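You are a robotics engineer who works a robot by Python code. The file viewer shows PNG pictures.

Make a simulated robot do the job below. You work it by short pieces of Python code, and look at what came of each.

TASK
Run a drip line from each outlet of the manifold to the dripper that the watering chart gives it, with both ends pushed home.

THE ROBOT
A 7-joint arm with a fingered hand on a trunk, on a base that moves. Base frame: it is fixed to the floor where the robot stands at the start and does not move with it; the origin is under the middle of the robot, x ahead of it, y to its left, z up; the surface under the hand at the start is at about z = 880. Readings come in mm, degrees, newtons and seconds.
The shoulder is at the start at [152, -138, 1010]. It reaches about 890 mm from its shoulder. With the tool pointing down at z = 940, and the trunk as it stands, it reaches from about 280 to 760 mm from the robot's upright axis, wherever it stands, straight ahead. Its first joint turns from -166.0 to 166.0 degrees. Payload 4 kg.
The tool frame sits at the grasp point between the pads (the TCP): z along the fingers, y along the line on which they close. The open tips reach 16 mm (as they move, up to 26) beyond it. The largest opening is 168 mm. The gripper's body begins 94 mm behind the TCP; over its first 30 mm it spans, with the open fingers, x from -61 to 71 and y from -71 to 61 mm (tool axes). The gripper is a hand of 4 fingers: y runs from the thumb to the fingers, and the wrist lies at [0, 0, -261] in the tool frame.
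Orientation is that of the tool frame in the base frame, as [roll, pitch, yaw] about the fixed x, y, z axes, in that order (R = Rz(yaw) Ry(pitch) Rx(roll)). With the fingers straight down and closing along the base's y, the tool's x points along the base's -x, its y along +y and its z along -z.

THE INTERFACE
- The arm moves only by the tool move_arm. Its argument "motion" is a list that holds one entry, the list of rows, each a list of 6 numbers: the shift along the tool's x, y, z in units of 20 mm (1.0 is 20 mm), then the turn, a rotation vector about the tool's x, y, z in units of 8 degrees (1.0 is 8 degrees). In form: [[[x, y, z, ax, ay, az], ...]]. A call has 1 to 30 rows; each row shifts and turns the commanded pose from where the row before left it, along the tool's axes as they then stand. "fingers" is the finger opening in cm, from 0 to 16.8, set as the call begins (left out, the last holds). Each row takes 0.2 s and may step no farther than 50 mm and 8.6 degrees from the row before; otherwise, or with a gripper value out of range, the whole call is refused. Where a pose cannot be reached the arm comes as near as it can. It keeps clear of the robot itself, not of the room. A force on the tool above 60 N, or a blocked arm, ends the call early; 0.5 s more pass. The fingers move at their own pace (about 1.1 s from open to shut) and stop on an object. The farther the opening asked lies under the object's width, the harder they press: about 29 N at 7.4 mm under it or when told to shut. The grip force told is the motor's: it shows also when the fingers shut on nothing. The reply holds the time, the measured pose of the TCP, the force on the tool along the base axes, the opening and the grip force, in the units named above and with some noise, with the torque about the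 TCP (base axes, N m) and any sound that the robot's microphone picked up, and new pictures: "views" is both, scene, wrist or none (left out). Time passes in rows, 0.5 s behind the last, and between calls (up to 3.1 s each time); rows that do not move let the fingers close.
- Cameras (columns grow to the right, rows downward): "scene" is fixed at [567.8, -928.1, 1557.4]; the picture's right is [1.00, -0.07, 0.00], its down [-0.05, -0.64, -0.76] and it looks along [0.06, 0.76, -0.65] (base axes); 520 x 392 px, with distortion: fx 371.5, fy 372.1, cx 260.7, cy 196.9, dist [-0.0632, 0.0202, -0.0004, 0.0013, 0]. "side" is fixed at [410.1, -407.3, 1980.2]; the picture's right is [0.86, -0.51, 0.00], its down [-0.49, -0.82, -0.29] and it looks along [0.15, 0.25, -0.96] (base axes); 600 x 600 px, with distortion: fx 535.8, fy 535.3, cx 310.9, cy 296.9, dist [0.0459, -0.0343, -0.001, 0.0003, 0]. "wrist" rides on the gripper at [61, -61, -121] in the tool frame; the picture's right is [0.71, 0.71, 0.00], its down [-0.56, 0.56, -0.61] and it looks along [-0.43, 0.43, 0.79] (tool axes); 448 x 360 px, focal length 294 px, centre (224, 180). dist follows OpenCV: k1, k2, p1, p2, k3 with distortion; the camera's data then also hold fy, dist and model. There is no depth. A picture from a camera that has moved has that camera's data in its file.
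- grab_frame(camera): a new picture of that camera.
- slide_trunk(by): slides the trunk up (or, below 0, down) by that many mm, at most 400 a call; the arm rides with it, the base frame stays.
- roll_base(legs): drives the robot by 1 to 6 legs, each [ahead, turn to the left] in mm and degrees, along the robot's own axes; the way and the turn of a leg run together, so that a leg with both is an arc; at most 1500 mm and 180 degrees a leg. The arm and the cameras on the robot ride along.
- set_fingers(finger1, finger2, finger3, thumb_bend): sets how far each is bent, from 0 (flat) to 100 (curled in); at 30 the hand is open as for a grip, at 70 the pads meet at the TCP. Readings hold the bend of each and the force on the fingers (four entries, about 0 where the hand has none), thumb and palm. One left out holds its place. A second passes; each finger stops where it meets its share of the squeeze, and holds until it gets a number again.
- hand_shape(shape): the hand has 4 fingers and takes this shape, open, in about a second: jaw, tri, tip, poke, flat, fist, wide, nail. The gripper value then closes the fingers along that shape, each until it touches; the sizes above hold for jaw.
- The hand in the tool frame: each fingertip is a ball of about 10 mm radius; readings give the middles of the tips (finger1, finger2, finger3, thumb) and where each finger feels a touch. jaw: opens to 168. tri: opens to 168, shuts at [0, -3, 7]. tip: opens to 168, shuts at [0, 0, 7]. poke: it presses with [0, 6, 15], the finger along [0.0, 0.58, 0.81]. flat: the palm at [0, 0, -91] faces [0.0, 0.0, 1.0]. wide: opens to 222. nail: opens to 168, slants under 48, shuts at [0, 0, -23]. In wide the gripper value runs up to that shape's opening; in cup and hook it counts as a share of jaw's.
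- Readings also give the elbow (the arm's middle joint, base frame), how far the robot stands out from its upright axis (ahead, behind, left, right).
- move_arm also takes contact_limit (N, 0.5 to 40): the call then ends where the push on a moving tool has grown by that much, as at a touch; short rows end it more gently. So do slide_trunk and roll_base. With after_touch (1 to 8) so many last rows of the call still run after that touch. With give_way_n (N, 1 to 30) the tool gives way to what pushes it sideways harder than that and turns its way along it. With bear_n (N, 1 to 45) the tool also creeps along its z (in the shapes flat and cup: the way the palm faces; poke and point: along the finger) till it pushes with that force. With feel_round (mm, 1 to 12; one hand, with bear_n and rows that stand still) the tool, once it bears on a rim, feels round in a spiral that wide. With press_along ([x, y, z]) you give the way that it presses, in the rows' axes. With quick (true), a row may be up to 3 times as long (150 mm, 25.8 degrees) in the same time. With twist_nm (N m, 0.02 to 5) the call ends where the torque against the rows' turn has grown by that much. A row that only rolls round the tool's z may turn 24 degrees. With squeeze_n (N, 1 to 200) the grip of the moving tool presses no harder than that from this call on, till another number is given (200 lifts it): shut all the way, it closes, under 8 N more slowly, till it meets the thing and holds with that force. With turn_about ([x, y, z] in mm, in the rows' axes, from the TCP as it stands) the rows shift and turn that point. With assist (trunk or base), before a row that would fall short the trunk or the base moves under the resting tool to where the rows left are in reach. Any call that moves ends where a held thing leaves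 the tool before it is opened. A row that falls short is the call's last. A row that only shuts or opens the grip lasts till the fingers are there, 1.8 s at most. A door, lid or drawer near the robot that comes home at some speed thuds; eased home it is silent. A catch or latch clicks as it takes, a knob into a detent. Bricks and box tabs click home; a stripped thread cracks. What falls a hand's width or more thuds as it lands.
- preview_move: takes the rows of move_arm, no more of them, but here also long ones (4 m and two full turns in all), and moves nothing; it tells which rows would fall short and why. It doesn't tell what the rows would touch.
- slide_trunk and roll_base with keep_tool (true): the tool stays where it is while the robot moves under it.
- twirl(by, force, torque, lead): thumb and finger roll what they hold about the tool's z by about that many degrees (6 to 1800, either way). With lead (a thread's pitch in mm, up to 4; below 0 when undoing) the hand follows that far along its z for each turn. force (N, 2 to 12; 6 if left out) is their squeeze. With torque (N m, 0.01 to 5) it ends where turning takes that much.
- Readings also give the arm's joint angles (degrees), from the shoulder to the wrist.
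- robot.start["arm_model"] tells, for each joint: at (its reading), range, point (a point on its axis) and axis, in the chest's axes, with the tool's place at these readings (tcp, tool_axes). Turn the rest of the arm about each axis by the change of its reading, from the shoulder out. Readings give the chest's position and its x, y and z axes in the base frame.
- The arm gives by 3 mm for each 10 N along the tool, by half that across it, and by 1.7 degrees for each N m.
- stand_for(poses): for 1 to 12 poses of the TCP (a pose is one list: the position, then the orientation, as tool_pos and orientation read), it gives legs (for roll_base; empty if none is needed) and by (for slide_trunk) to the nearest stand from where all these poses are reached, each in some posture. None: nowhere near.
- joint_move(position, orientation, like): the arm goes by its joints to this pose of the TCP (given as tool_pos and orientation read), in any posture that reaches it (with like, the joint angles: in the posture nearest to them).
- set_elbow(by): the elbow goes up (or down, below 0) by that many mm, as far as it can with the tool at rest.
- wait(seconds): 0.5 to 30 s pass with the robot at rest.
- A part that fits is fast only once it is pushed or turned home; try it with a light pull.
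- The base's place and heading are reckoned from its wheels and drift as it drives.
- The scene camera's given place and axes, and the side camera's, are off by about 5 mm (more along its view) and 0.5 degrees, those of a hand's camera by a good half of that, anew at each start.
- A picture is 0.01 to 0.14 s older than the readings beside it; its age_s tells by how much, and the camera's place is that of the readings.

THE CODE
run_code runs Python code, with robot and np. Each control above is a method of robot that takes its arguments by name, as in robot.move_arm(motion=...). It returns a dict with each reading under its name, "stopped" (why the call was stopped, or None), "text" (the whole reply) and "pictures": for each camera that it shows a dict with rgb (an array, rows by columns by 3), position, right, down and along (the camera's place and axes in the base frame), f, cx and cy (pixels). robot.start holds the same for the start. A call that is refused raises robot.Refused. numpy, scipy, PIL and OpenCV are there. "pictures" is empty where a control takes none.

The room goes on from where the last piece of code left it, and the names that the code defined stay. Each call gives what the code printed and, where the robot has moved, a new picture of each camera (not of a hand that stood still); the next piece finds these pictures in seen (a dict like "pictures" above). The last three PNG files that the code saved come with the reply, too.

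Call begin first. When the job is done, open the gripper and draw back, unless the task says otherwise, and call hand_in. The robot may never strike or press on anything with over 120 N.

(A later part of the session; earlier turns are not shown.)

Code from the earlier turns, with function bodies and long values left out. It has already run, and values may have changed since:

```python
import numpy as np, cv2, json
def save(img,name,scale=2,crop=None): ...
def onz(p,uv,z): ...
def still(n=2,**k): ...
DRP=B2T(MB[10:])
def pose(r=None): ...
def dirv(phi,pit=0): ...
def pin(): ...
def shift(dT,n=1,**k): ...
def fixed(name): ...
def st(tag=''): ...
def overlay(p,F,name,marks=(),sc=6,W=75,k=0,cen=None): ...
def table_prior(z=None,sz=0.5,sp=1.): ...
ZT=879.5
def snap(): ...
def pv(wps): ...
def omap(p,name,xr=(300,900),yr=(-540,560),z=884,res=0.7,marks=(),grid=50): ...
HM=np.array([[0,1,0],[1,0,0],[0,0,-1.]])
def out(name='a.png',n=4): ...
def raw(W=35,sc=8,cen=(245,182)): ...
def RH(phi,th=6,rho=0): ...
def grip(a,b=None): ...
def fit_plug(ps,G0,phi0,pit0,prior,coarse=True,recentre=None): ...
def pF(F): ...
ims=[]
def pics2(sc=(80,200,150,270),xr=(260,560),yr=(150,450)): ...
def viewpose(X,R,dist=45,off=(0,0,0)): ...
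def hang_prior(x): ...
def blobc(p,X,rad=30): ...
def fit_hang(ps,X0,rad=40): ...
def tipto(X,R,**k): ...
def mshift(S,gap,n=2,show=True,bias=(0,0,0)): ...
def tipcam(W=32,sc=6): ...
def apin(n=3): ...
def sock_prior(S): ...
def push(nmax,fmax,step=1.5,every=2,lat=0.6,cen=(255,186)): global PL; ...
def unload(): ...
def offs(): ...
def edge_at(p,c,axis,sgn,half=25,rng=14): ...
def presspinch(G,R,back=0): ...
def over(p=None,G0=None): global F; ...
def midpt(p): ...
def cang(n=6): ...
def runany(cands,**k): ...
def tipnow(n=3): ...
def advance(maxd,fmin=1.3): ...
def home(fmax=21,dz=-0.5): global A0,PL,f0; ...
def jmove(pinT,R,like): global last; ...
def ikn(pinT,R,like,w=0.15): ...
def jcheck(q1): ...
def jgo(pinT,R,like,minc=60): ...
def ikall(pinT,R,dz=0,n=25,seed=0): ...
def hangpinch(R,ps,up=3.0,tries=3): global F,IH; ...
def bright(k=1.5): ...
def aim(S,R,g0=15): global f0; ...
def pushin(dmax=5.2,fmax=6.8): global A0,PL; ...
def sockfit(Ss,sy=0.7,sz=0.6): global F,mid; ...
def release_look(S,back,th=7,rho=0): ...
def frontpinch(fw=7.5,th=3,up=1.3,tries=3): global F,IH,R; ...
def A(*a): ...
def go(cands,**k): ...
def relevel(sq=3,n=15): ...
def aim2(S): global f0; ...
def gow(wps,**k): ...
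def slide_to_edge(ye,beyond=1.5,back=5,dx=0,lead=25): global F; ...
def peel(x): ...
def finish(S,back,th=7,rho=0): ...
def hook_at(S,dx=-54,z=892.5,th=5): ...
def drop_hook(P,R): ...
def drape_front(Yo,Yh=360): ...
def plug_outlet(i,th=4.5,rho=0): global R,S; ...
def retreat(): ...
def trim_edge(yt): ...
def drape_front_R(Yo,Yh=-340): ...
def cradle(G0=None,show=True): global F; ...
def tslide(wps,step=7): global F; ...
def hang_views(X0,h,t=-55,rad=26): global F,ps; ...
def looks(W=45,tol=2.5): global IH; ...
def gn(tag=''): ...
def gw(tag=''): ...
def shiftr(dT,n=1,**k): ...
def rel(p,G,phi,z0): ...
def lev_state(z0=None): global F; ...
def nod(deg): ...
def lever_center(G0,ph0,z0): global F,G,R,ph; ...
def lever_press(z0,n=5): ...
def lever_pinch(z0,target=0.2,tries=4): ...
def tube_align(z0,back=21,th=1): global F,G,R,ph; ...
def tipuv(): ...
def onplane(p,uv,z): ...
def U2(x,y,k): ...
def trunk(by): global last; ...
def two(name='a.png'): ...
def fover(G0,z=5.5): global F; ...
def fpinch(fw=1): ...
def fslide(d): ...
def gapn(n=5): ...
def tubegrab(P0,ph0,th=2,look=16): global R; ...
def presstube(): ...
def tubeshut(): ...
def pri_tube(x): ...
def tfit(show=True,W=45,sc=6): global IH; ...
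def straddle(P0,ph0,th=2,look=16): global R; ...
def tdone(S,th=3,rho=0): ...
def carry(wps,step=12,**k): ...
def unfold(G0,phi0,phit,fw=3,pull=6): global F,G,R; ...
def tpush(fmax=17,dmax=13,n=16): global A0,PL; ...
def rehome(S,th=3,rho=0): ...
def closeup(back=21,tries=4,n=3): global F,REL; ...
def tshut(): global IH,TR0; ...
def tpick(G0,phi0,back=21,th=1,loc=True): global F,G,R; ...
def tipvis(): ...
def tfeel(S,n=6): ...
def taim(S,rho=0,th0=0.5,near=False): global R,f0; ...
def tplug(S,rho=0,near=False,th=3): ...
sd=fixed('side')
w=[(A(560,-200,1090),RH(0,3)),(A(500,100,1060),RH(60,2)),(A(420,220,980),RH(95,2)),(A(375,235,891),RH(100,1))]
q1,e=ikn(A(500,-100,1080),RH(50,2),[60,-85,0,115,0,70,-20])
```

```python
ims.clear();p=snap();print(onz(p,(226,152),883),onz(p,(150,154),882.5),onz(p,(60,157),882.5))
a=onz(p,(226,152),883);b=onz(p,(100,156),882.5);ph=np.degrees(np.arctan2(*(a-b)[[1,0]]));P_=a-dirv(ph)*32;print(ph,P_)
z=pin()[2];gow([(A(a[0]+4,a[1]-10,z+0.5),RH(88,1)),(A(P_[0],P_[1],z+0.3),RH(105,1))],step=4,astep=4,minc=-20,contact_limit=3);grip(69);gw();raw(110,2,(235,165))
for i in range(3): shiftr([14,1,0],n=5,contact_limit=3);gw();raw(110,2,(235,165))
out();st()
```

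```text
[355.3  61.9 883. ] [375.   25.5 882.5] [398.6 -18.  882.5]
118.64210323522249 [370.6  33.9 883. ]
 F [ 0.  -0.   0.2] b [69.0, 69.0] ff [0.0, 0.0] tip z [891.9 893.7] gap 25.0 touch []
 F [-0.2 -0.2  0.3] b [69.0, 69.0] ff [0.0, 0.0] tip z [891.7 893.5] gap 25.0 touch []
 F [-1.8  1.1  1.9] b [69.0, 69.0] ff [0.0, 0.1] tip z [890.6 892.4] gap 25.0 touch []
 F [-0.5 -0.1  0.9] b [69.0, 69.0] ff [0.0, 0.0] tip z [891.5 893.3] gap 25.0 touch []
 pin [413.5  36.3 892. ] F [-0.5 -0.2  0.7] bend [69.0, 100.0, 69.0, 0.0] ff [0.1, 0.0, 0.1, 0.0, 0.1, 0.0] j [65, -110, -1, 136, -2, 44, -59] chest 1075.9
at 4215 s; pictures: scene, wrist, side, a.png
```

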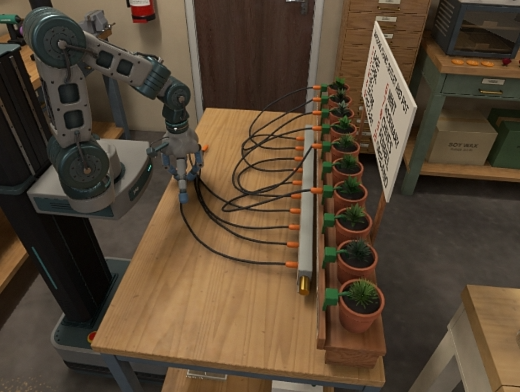

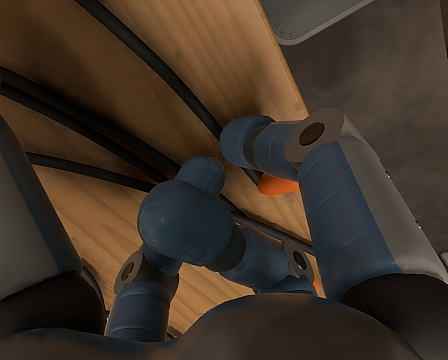

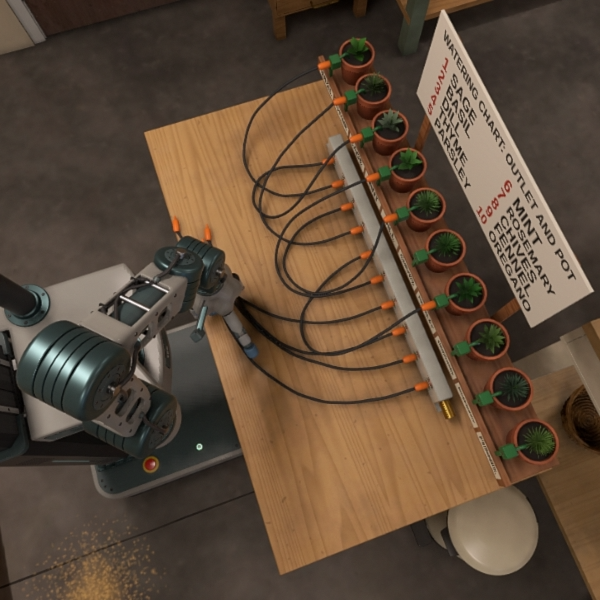

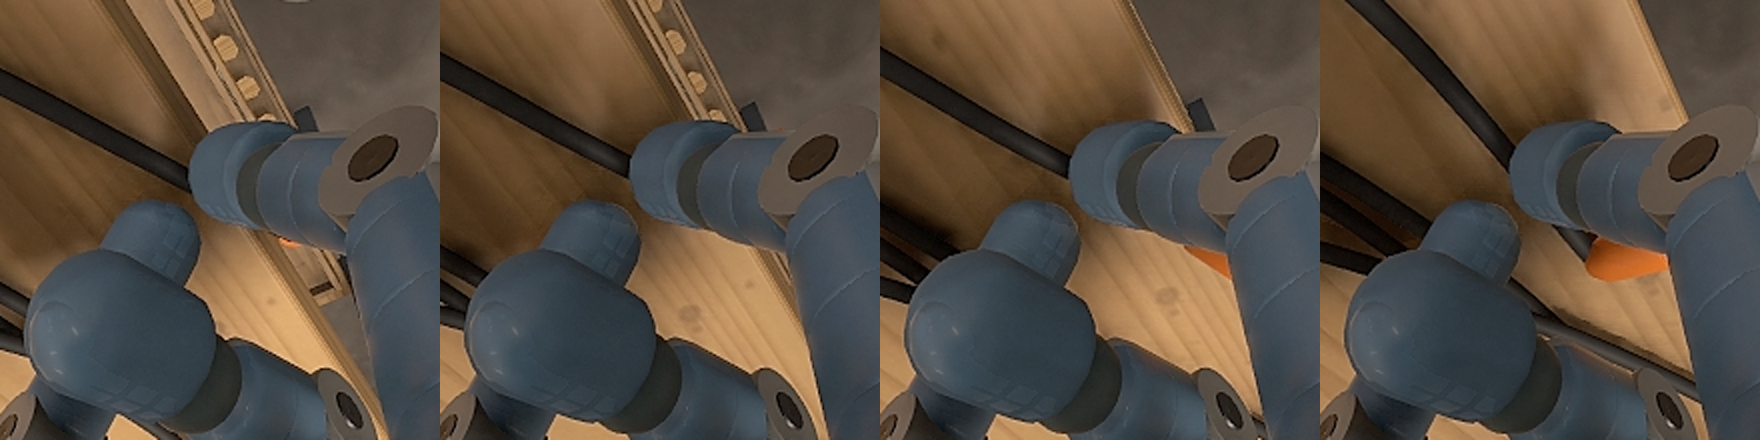

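```python
ims.clear();p=snap();F=fit_plug(p,onz(p,(280,185),886.5),150,0,table_prior(sz=0.7,sp=1.5),recentre=False);pF(F);ims.append(overlay(p,F,None,sc=4,W=60))
rear=F['G']-F['d']*14;m=midpt(p);print(rear,m);d=(rear-m)*[1,1,0];L=np.linalg.norm(d);print(L)
z=pin()[2];g=rear-d/L*14;gow([(A(g[0]-1,g[1],z),RH(100,1))],step=4,astep=3,minc=-20,contact_limit=3);gw();raw(60,4,(245,175))
still(1,squeeze_n=200);grip(72);grip(100);gw('shut');shiftr([0,0,2.5],n=2);shiftr([-3,-35,0],n=8,contact_limit=3);gw();raw(60,4,(245,175));out(n=3)
```

```text
G [394.8  74.5 886.5] phi 165.6 pit -0.0 rms 0.22 n 50
[408.3  71.  886.5] [414.2  38.2 893.6]
33.35549015100477
 F [0.6 0.5 0.8] b [69.0, 69.0] ff [0.1, 0.0] tip z [891.4 891.7] gap 23.2 touch []
shut F [-0.2  0.1 -0. ] b [71.0, 71.0] ff [0.1, 0.1] tip z [892.5 892.7] gap 14.2 touch []
 F [-0.   0.6  0. ] b [71.0, 71.0] ff [0.0, 0.1] tip z [896.8 897. ] gap 14.2 touch []
at 4224 s; pictures: scene, wrist, side, a.png
```

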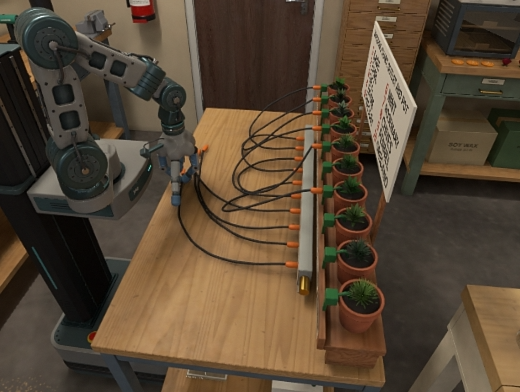

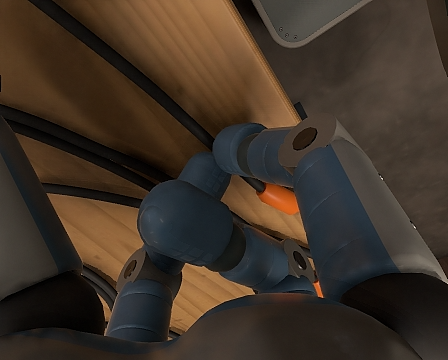

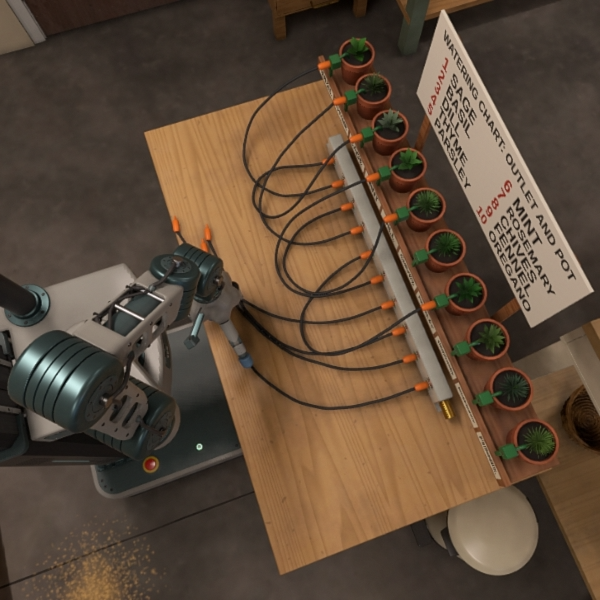

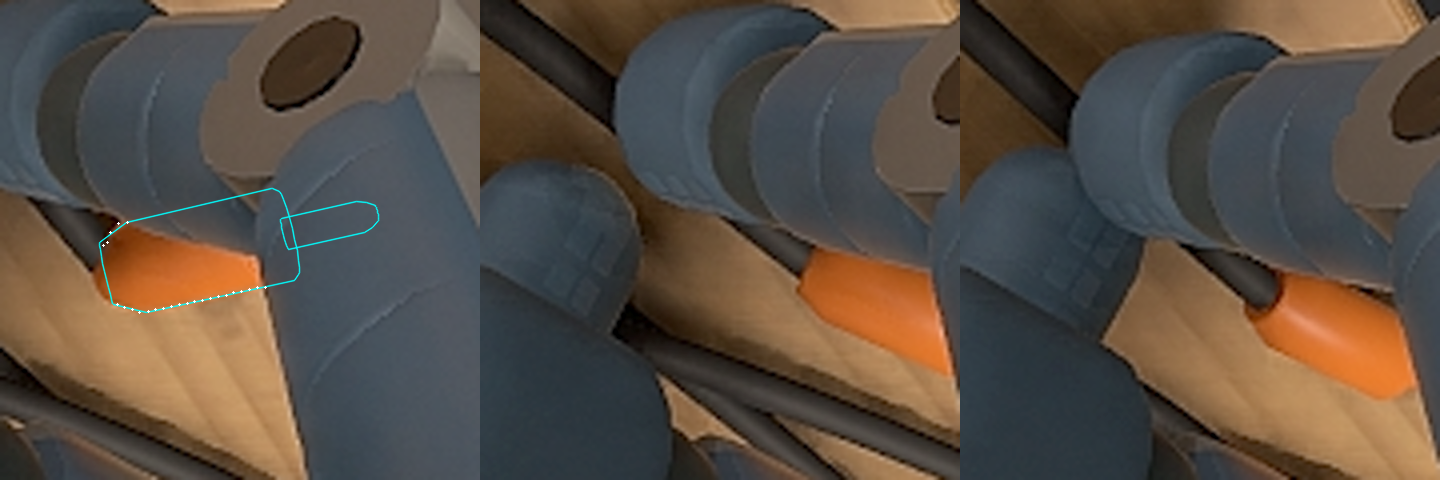

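```python
def cfit(G0=None,ph0=None):
    global F
    p=snap();F=fit_plug(p,F['G'] if G0 is None else G0,F['phi'] if ph0 is None else ph0,0,table_prior(sz=1.2,sp=1.5),recentre=False)
    r=rel(p,F['G'],F['phi'],ZT);m=(r[0]+r[2])/2;print('   G',F['G'],'phi %.1f rms %.2f'%(F['phi'],F['rms']),'rel',m.round(1),'hand %.0f'%hdg());return p,m
def hdg():
    v=pose()[1]@HM.T@A(1,0,0);return np.degrees(np.arctan2(v[1],v[0]))
ims.clear();shiftr([0,0,-4.5],n=3,contact_limit=2.5);grip(69);grip(68);gw();p=snap();p,m=cfit(onz(p,(282,199),886.5),108);ims.append(overlay(p,F,None,sc=4,W=60))
g=F['G']-F['d']*27;z=pin()[2];gow([(A(g[0],g[1],z),RH(F['phi'],1))],step=3,astep=3,minc=-20,contact_limit=3);p,m=cfit();ims.append(overlay(p,F,None,sc=4,W=60));gw();out()
```

```text
F [-0.2  0.   3.1] b [70.0, 68.0] ff [0.1, 2.9] tip z [891.7 891.4] gap 21.8 touch [[-5.4, -13.0, -18.3]]
STOPPED: stopped in row 1: the held thing left the tool; the commanded pose is now the measured one
   G [393.9  68.5 885.2] phi 113.6 rms 0.29 rel [-46.9   6.6  11.2] hand 100
   G [395.1  69.4 885.8] phi 113.2 rms 0.18 rel [-28.2   2.   12.5] hand 113
 F [ 0.2 -0.3 -0.4] b [68.0, 68.0] ff [0.1, 0.1] tip z [891.8 892.1] gap 28.8 touch []
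at 4232 s; pictures: scene, wrist, side, a.png
```

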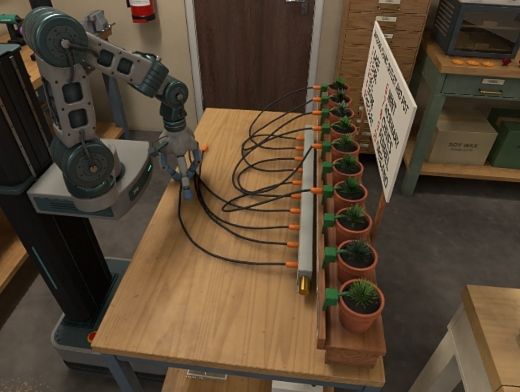

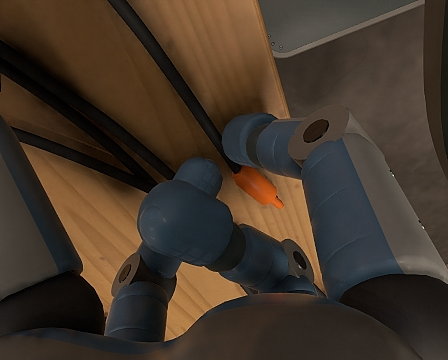

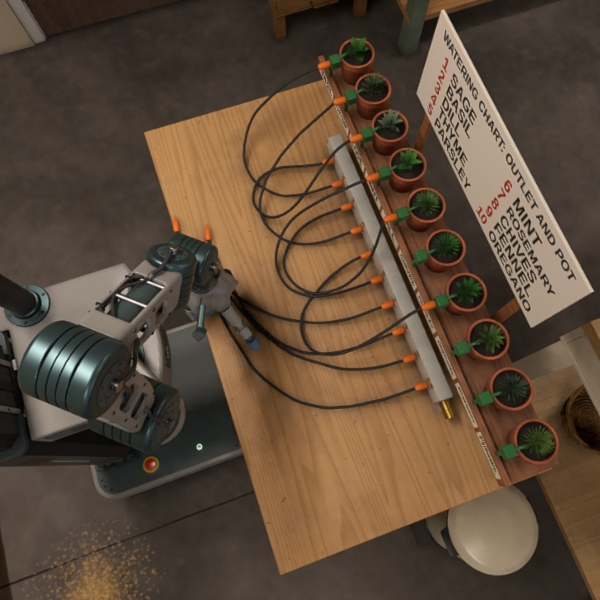

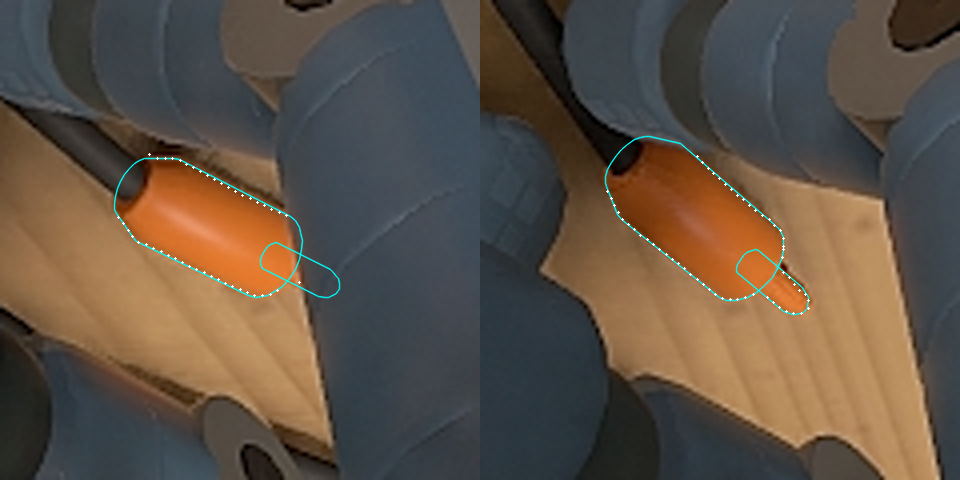

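```python
def closeup(back=21,tries=4,lat=True):
    global F,REL
    for i in range(tries):
        p,m=cfit();tp,Rr=p['tool'];REL=np.r_[HM@Rr.T@(F['G']-tp),HM@Rr.T@F['d']];ph=F['phi']
        ey=m[1] if (lat and i==0 and abs(m[1])>1.2) else 0
        if (abs(m[0]+back)<0.65 and not ey) or i==tries-1: break
        shiftr(dirv(ph)*(-back-m[0])-dirv(ph+90)*np.clip(ey,-2,2),n=3)
    ims.append(overlay(p,F,None,sc=5,W=50));return m
def tlift():
    shiftr([0,0,20],n=6);robot.wait(seconds=0.5);p,Fh=tfit(sc=5,W=50);gw('up')
    if Fh is None or Fh['rms']>0.4 or abs(Fh['pit'])>15: raise RuntimeError('not held')
ims.clear()
try: closeup(lat=False);tshut();tlift()
finally: out()
```

```text
G [395.2  69.3 885.8] phi 113.3 rms 0.19 rel [-28.2   2.1  12.5] hand 113
   G [394.4  68.9 886.1] phi 113.5 rms 0.18 rel [-20.4   0.2  12. ] hand 114
   rear in hand [  5.9  -0.1 -12.1]
shut F [-0.2  0.1  0.1] b [70.0, 70.0] ff [0.6, 0.1] tip z [893.  893.2] gap 18.5 touch [[5.6, 3.5, -8.8]]
    hand: tip [ 47.1   3.7 -12.5] yaw 5.6 pit -1.2 rms 0.24 n 78 gap 18.5
up F [ 0.4 -0.  -0.3] b [70.0, 70.0] ff [0.7, 0.1] tip z [913.  913.2] gap 18.5 touch [[5.9, 3.8, -8.5]]
at 4240 s; pictures: scene, wrist, side, a.png
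```

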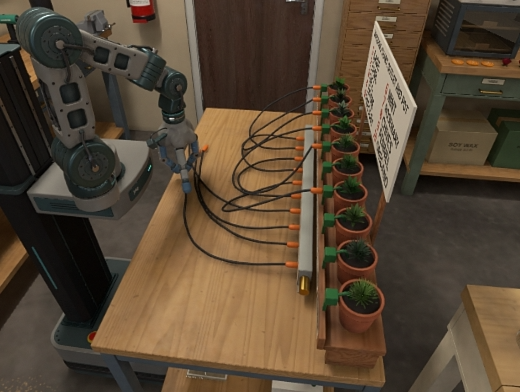

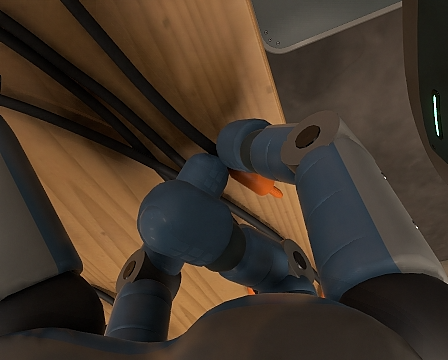

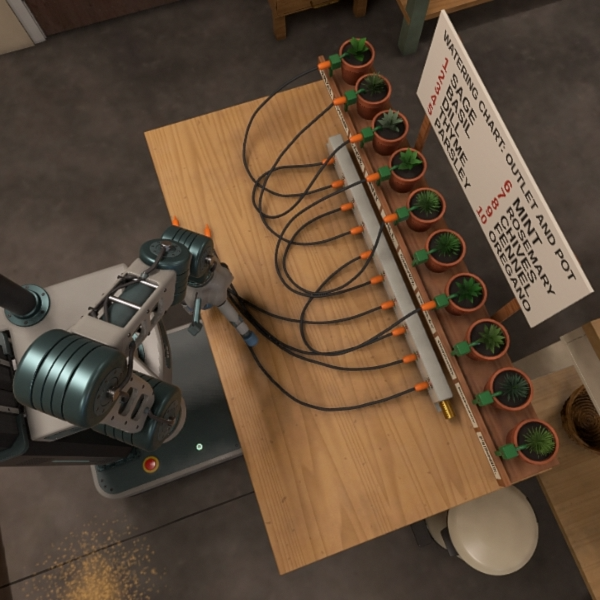

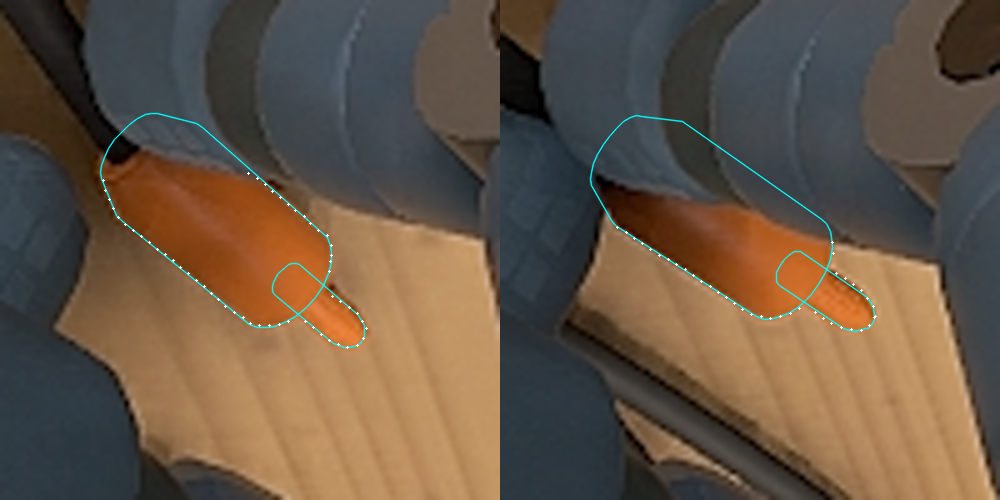

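```python
w=[(A(435,20,990),RH(95,6)),(A(520,-50,1070),RH(55,10)),(A(620,-150,1090),RH(20,8)),(A(695,-222,1050),RH(-4,3))]
print(pv(w));carry(w);p,_=tfit(show=False);save(p['rgb'],'b.png',2);ims.clear();S=DRP[7]+[3,-0.8,-1.5];tplug(S)
```

```text
('every row is in reach', (48.7, 'f3', 'table'))
   [435.  21. 989.] F [-0.5  0.6  0. ] b 70.0 70.0 18.5 [68, -99, -12, 126, -11, 62, -54]
   [ 520.  -52. 1068.] F [-0.6  0.3 -0.1] b 70.0 70.0 18.5 [71, -78, -7, 106, -27, 73, -22]
   [ 621. -150. 1091.] F [ 0.2 -0.2 -0.6] b 70.0 70.0 18.5 [68, -62, 9, 83, -23, 80, -3]
   [ 694. -222. 1051.] F [-0.  -0.5 -0.7] b 70.0 70.0 18.5 [59, -47, 27, 65, -6, 85, -2]
    hand: tip [ 47.3   3.4 -12.2] yaw 4.3 pit -0.6 rms 0.25 n 75 gap 18.5
    hand: tip [ 47.4   3.4 -12.3] yaw 4.3 pit -0.7 rms 0.27 n 77 gap 18.5
   tip-socket [-5.8  0.7  0.6] yaw 0.1 pit 0.4 S-model [ 0.  -0.1 -0.6] score 32
   tip-socket [-2.6 -1.4 -1.3] yaw 0.2 pit 0.4 S-model [ 0.  -0.4  0.4] score 33
   tip-socket [-3.   0.7 -0.2] yaw 0.1 pit 0.4 S-model [ 0.  -0.3  1.1] score 34
   0 tip-S [-1.   1.9  1.2] F [-0.7 -0.   0.4] [0.8, 0.1] 17.0
   1 tip-S [ 0.4  1.2 -0. ] F [-0.6 -0.2 -0.2] [0.7, 0.0] 17.0
   2 tip-S [1.3 2.1 0.1] F [-2.6 -0.4  0.2] [0.3, 0.3] 17.0
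   tip g/r [0.4 0.4 0.4] [51. 56. 61.]
   test push [-8.1 -0.5  0.7] [ 0.9 -2.4 -0. ]
   MISS by [0.3 2.1 2.8] score 18
STOPPED: stopped in row 3: the held thing left the tool; the commanded pose is now the measured one
   0 tip-S [ 4.4 -1.7 -1.8] F [-1.1  0.   0.5] [1.4, 0.0] 17.0
   1 tip-S [ 3.6 -1.9 -2.6] F [-2.3  0.3  0.3] [1.9, 0.0] 17.0
   tip g/r [0.4 0.4 0.4] [58. 62. 64.]
   test push [-4.8 -0.2  0.1] [ 1.8 -0.7  0.4]
  in [ 0.7 -0.5 -0.1] F [-5.  -0.1  0.6] 17.0 [1.9, 0.6]
  in [ 0.4 -0.1  0.5] F [-8.  -0.4  0.6] 17.0 [2.8, 0.6]
  in [ 2.9  0.2 -0.1] F [-10.8   0.1   1.1] 17.0 [3.3, 1.3]
  in [ 3.8 -0.6  1.2] F [-10.5   0.5   1.1] 17.0 [3.3, 1.2]
  in [3.  0.2 0.9] F [-12.4   0.4   1.2] 17.0 [4.0, 1.5]
  in [3.7 0.7 1.4] F [-15.2   0.4   1.3] 17.0 [4.6, 2.1]
  in [3.8 0.9 0.8] F [-15.8   0.6   2.1] 19.3 [4.9, 2.0]
  in [ 5.5  1.1 -0.2] F [-18.4   1.1   2.8] 18.5 [9.4, 6.3]
no snap yet
G [ 780.9 -230.4 1019.2] phi -0.6 pit 0.3 rms 0.19 n 102
G-mid [ 21.4   0.4 -12.8]
G-S [-19.8  -1.1  -0.1]
T pin [ 761.8 -230.5 1018.7] F [-0.1  0.6  0.2] b [69.0, 70.0] ff [0.1, 0.2] tips [10.4 -5. ] [-10.9  -5.7] gap 21.3 touch None 
   0 [0.2 1.5 0.4] F [-4.3  0.2 -0.1] 21.3
   1 [ 1.8  0.9 -0.5] F [-6.1  0.7 -0. ] 21.3
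   2 [ 2.3 -1.5  0.9] F [-9.4  0.7 -0.1] 21.3
   3 [ 2.3 -0.3 -0.5] F [-12.8   0.4   0.3] 21.3
   >> heard: snap
   4 [6.  0.5 1.1] F [-9.1  0.3  0. ] 21.3
   5 [6.3 0.2 0.8] F [-11.4   0.9   1.2] 21.3
   6 [ 7.8 -1.2  1.5] F [-16.3   1.1   1.3] 22.9
unloaded [ 0.6 -1.   1.6]
SNAPPED
G [ 787.3 -228.8 1019. ] phi -1.5 pit 0.3 rms 0.15 n 96
G-mid [ 27.4   0.7 -12.8]
G-S [-13.4   0.6  -0.3]
at 4323 s; pictures: scene, wrist, side, b.png, a.png
```

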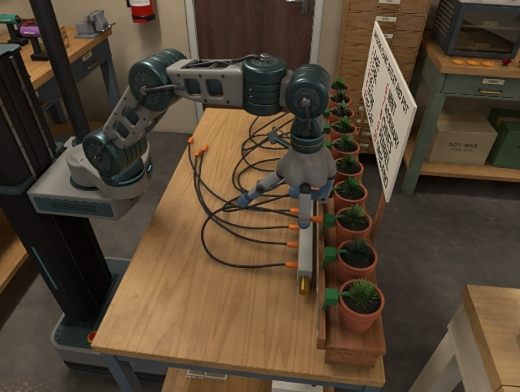

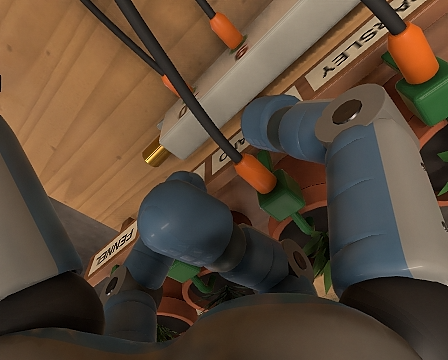

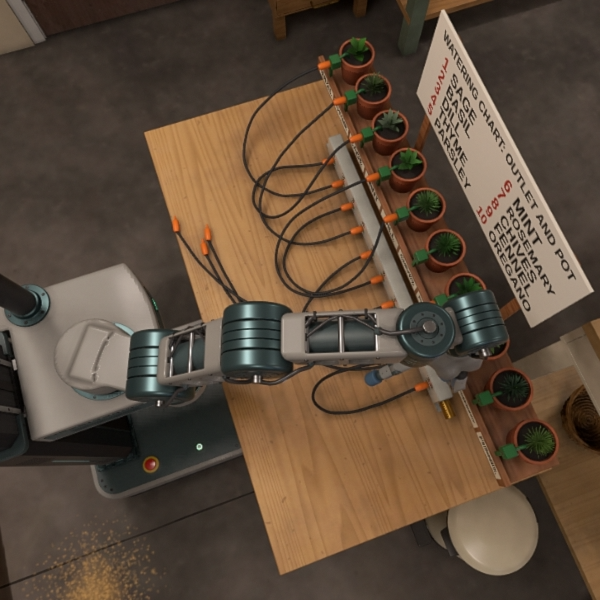

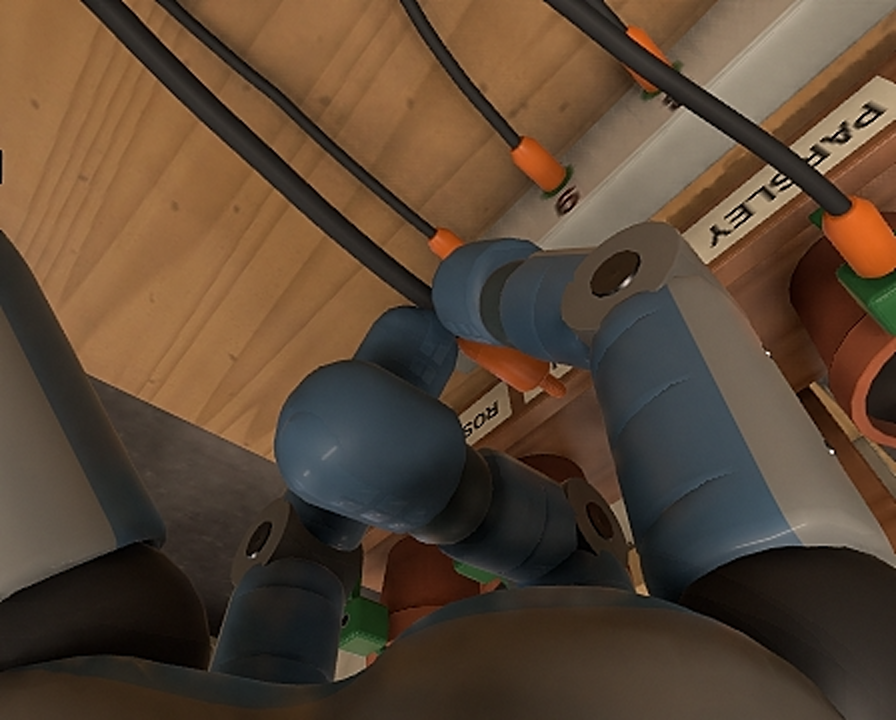

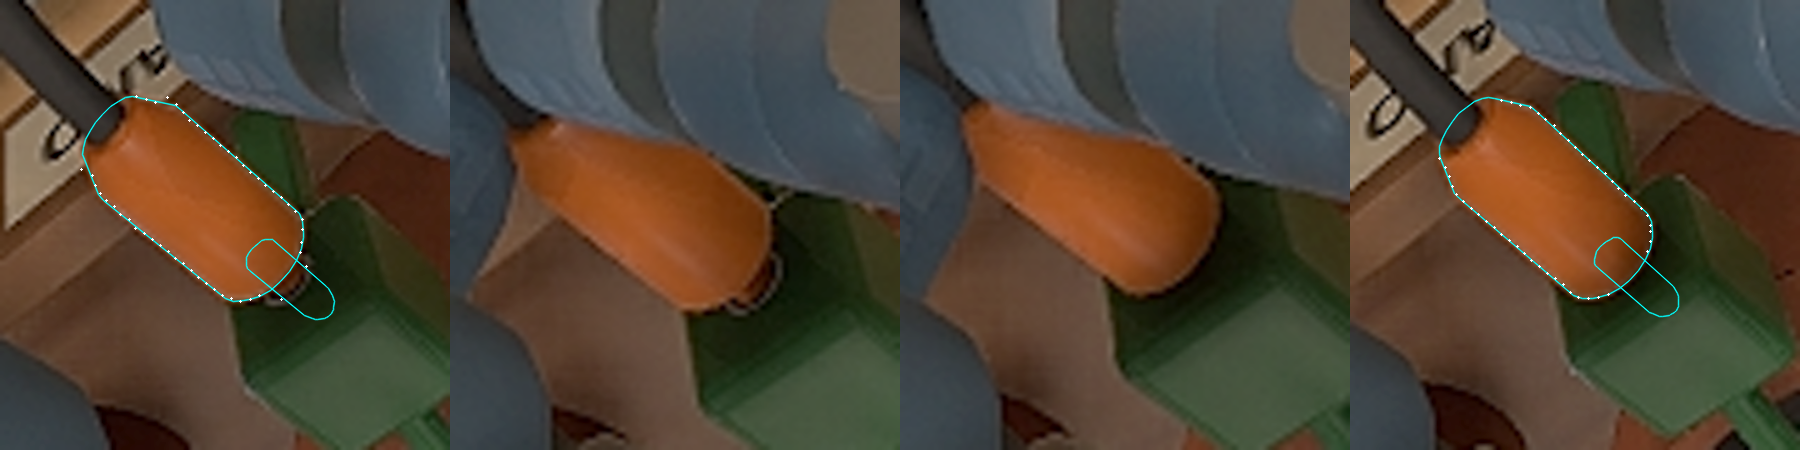

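```python
shift([-20,0,40],n=5,contact_limit=3)
w=[(A(620,-150,1110),RH(15,5)),(A(500,80,1070),RH(70,2)),(A(400,220,990),RH(100,1))];print(pv(w));go(w,step=25);grip(58)
go([(A(372,235,935),RH(100,1))],step=12,contact_limit=3);st();p=snap();F=fit_plug(p,A(368,250,886.5),84,0,table_prior(sz=1,sp=2),recentre=False);pF(F)
omap(p,'a.png',xr=(330,470),yr=(130,300),z=884.5,res=0.18,grid=10)
```

```text
("would fall short: row 8, 9 (row 8: the arm would meet the robot's body; short by 53.0 mm and 8.0 degrees; another posture of the arm reaches the last pose; with assist the robot looks for a place from", (65.3, 'f3', 'drp8'))
   no: would fall short: row 21, 22, 23, 24, 25 (row 21: the arm would meet the robot's body; short by 24.0 mm and 4.
Traceback (most recent call last):
  File "code192", line 3, in go
    r=runany(cands,**k)
  File "code149", line 6, in runany
    raise err
  File "code149", line 4, in runany
    try: return run(wp,**k)
                ~~~^^^^^^^^
  File "code33", line 46, in run
    if 'every row' not in pr['text']: raise RuntimeError(pr['text'][:400])
                                      ^^^^^^^^^^^^^^^^^^^^^^^^^^^^^^^^^^^^
RuntimeError: would fall short: row 21, 22, 23, 24, 25 (row 21: the arm would meet the robot's body; short by 24.0 mm and 4.0 degrees; another posture of the arm reaches the last pose; with assist the robot looks for a place from which the rows are in reach)
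fingertips at the last pose, as now bent (base frame): [[408.0, 140.0, 992.0], [433.0, 115.0, 1052.0], [460.0, 139.0, 992.0], [432.0, 13.0, 1012.0]]
at 4325 s; pictures: scene, wrist, side
```

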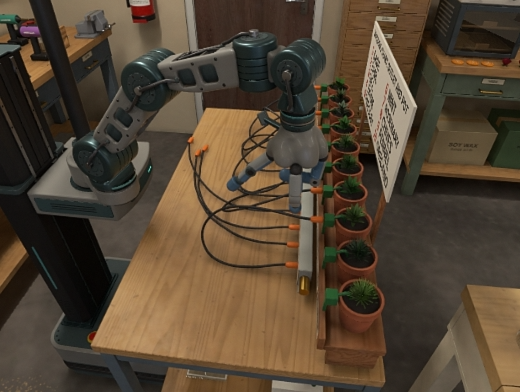

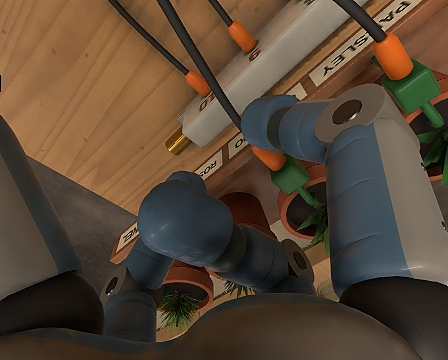

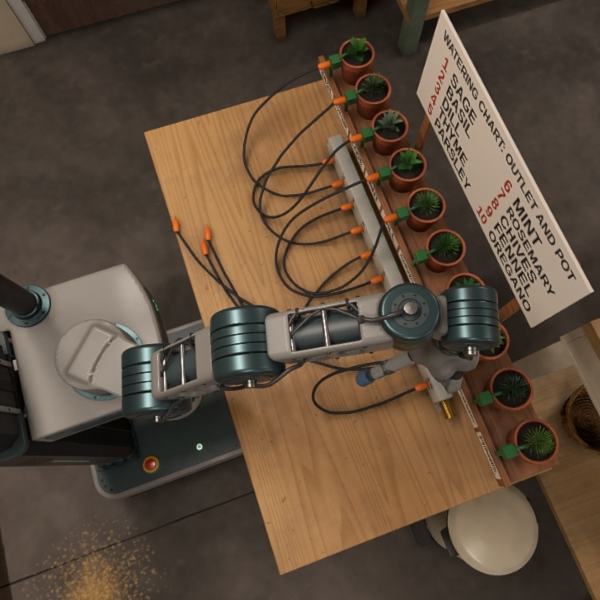

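```python
go([(A(620,-150,1110),RH(15,5))],step=25)
q1,e=ikn(A(490,130,1060),RH(75,2),[45,-90,0,110,0,70,-30]);print(q1.round(),e,jcheck(q1))
jgo(A(490,130,1060),RH(75,2),[45,-90,0,110,0,70,-30],minc=80);st()
w=[(A(400,220,990),RH(100,1)),(A(372,235,935),RH(100,1))];print(pv(w));grip(58);go(w,step=14,contact_limit=3);st()
p=snap();F=fit_plug(p,A(368,250,886.5),84,0,table_prior(sz=1,sp=2),recentre=False);pF(F)
omap(p,'a.png',xr=(330,470),yr=(130,300),z=884.5,res=0.18,grid=10)
```

```text
[ 42. -90.  -3. 102.  -4.  79. -22.] 0.2526093779335828 ((174.3, 'f3', 'drp7'), array([ 490., -151., 1067.]), array([ 616.,  130., 1116.]))
 pin [ 489.4  129.8 1060.5] F [0.3 0.4 0.8] bend [62.0, 100.0, 62.0, 0.0] ff [0.0, 0.1, 0.0, 0.0, 0.0, 0.1] j [46, -94, -1, 100, -4, 79, -22] chest 1076.7  
('every row is in reach', (64.5, 'f3', 'table'))
 pin [371.4 236.2 933.9] F [-0.8  0.9 -0.3] bend [57.0, 100.0, 57.0, 0.0] ff [0.0, 0.0, 0.0, 0.0, 0.1, 0.0] j [33, -111, 8, 115, 0, 56, -22] chest 1076.7  
G [373.1 247.6 885.6] phi 80.5 pit -0.9 rms 0.24 n 109
at 4339 s; pictures: scene, wrist, side, a.png
```

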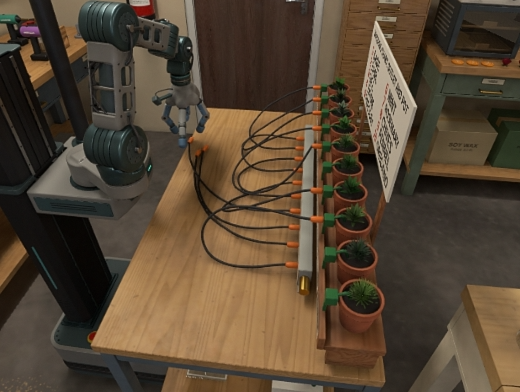

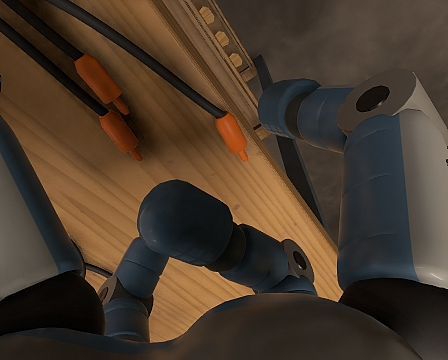

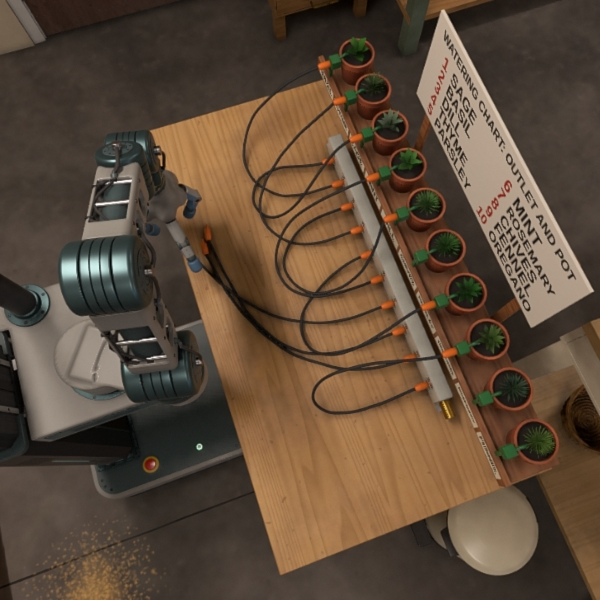

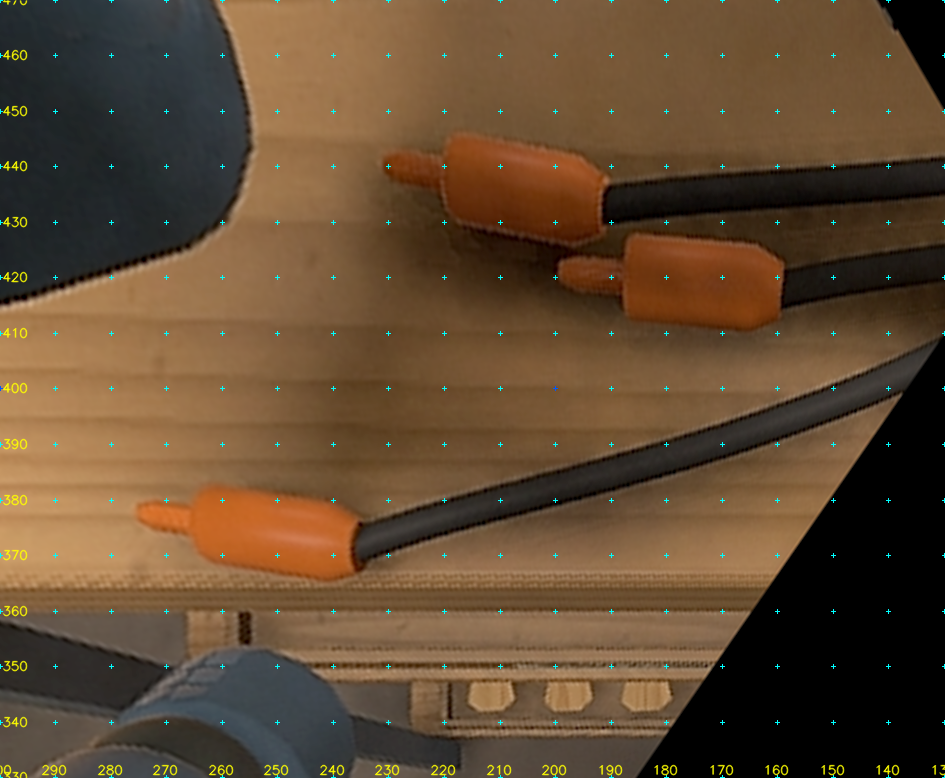

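```python
ims.clear();R=RH(103,1);grip(64);go([(A(375.5,218,906),R)],step=8,contact_limit=2.5);p=snap()
F=fit_plug(p,F['G'],F['phi'],0,table_prior(sz=1,sp=2),recentre=False);rear=F['G']-F['d']*14;m=midpt(p);g=rear-dirv(106)*17;print(rear,m)
shift([g[0]-m[0],g[1]-m[1],ZT+16-m[2]],n=3);grip(67);shift([0,0,-5.5],n=8,contact_limit=1.8);gw('down');grip(69);raw(60,4,(245,175))
shiftr([15,1.5,0],n=8,contact_limit=3);gw();p,m=cfit(F['G']+[10,0,0],100);ims.append(overlay(p,F,None,sc=4,W=60));out()
```

```text
[370.9 234.5 886.1] [376.7 216.5 906.3]
down F [ 0.9 -0.   0.8] b [67.0, 67.0] ff [0.0, 0.9] tip z [890.  890.3] gap 31.5 touch [[-6.3, -16.6, -17.6]]
 F [-0.4  0.2 -0.6] b [68.0, 70.0] ff [0.0, 0.5] tip z [890.6 891.5] gap 20.5 touch [[-5.9, -10.0, -16.2]]
   G [370.6 247.4 886.4] phi 80.1 rms 0.22 rel [-28.6  -7.7  12. ] hand 103
at 4350 s; pictures: scene, wrist, side, a.png
```

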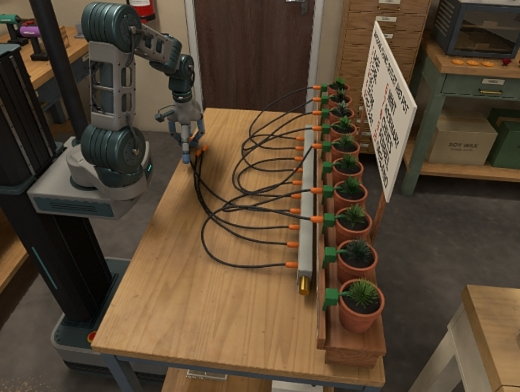

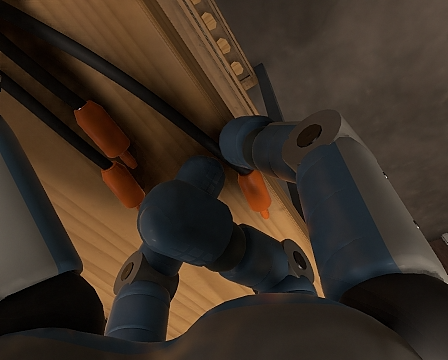

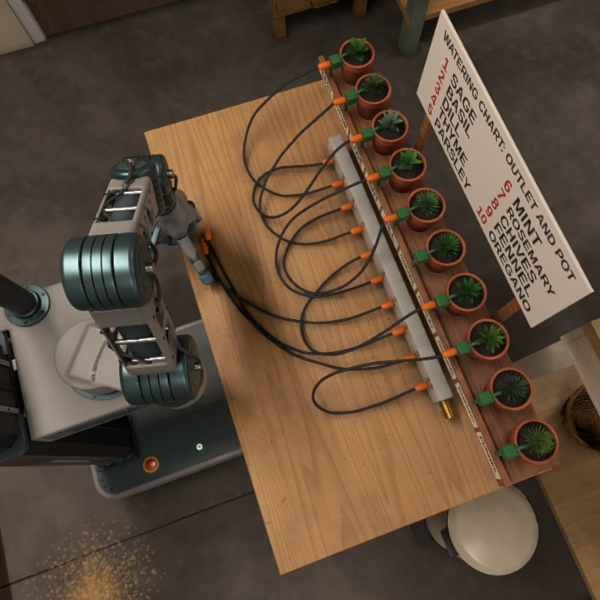

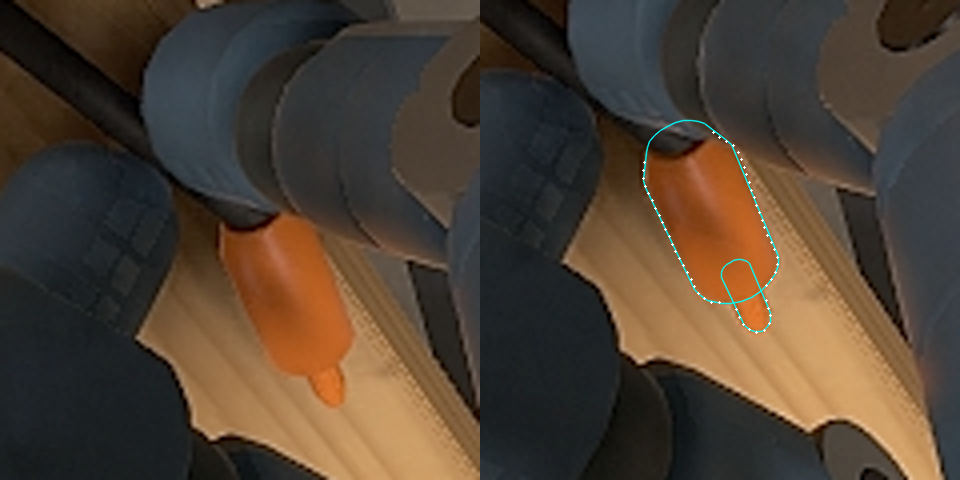

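```python
ims.clear();shift([0,0,1.0]);a=pin()
for i in range(3):
    r=shiftr([5,0.5,0],n=3,contact_limit=4);gw();print(r['stopped'],(pin()-a).round(1))
p,m=cfit(F['G']+[8,0,0],95);ims.append(overlay(p,F,None,sc=4,W=60));out()
```

```text
F [-0.3  0.   0.8] b [69.0, 69.0] ff [0.0, 0.0] tip z [891.6 891.2] gap 23.8 touch []
None [ 4.   0.7 -0.5]
 F [-0.2  0.3 -0.6] b [69.0, 69.0] ff [0.0, 0.0] tip z [891.2 890.8] gap 23.8 touch []
None [ 9.3 -0.1 -0.9]
 F [-0.3  0.4  0.7] b [69.0, 69.0] ff [0.5, 0.1] tip z [892.3 891.9] gap 23.8 touch [[-5.5, 11.9, -17.7]]
None [13.4  1.2  0.2]
   G [387.2 250.9 886.4] phi 82.4 rms 0.19 rel [-31.1  -6.1  11.7] hand 103
at 4354 s; pictures: scene, wrist, side, a.png
```

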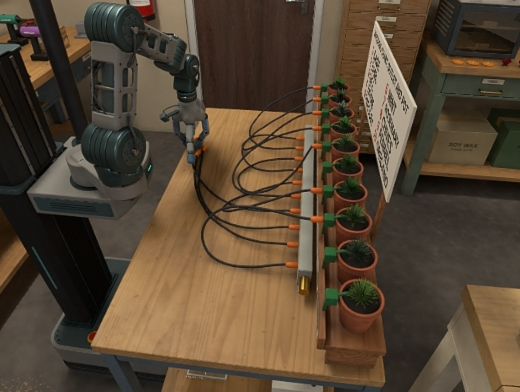

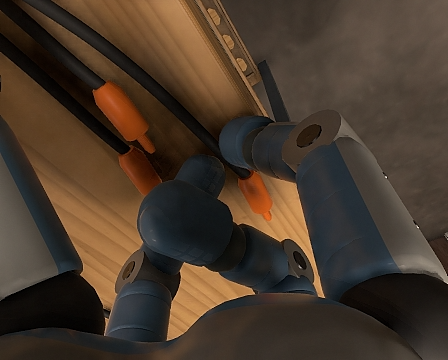

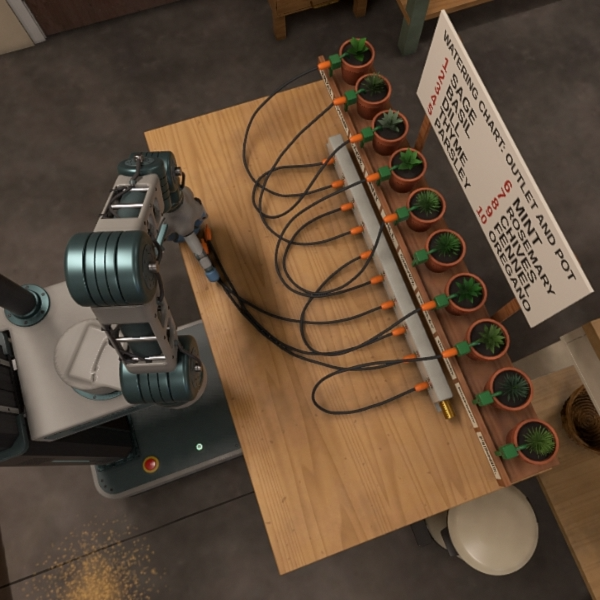

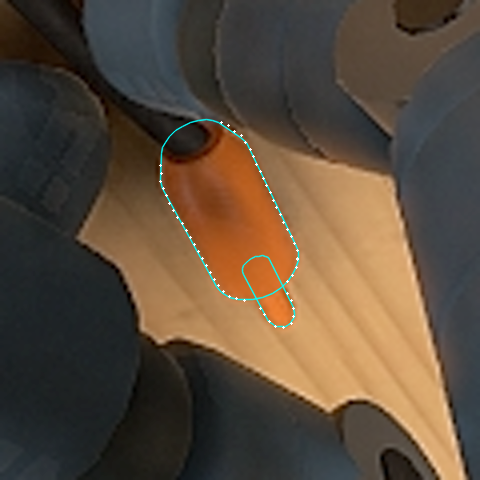

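```python
ims.clear();grip(68);rear=F['G']-F['d']*14;g=rear-dirv(93)*11;z=pin()[2]
gow([(A(g[0]+0.5,g[1],z),RH(86,1))],step=3,astep=3,minc=-20,contact_limit=4)
try: closeup(lat=False);tshut();tlift()
finally: out()
```

```text
G [384.5 251.5 886.3] phi 82.0 rms 0.17 rel [-24.7  -6.6  10.8] hand 86
   G [386.5 252.1 886.5] phi 82.4 rms 0.18 rel [-22.8  -5.   12.2] hand 86
   G [386.5 251.3 886.4] phi 84.1 rms 0.19 rel [-20.1  -4.1  12.3] hand 86
   G [386.6 251.7 886.6] phi 84.3 rms 0.17 rel [-21.1  -3.7  11.5] hand 86
   rear in hand [  7.3   3.5 -11.5]
shut F [-0.1 -0.3 -0. ] b [70.0, 70.0] ff [0.0, 0.0] tip z [892.4 892.6] gap 19.9 touch []
    hand: tip [ 48.5   8.7 -12. ] yaw 11.8 pit -0.7 rms 0.23 n 85 gap 19.9
up F [ 0.1 -0.2  0. ] b [70.0, 70.0] ff [0.1, 0.0] tip z [911.7 911.9] gap 19.9 touch []
at 4366 s; pictures: scene, wrist, side, a.png
```

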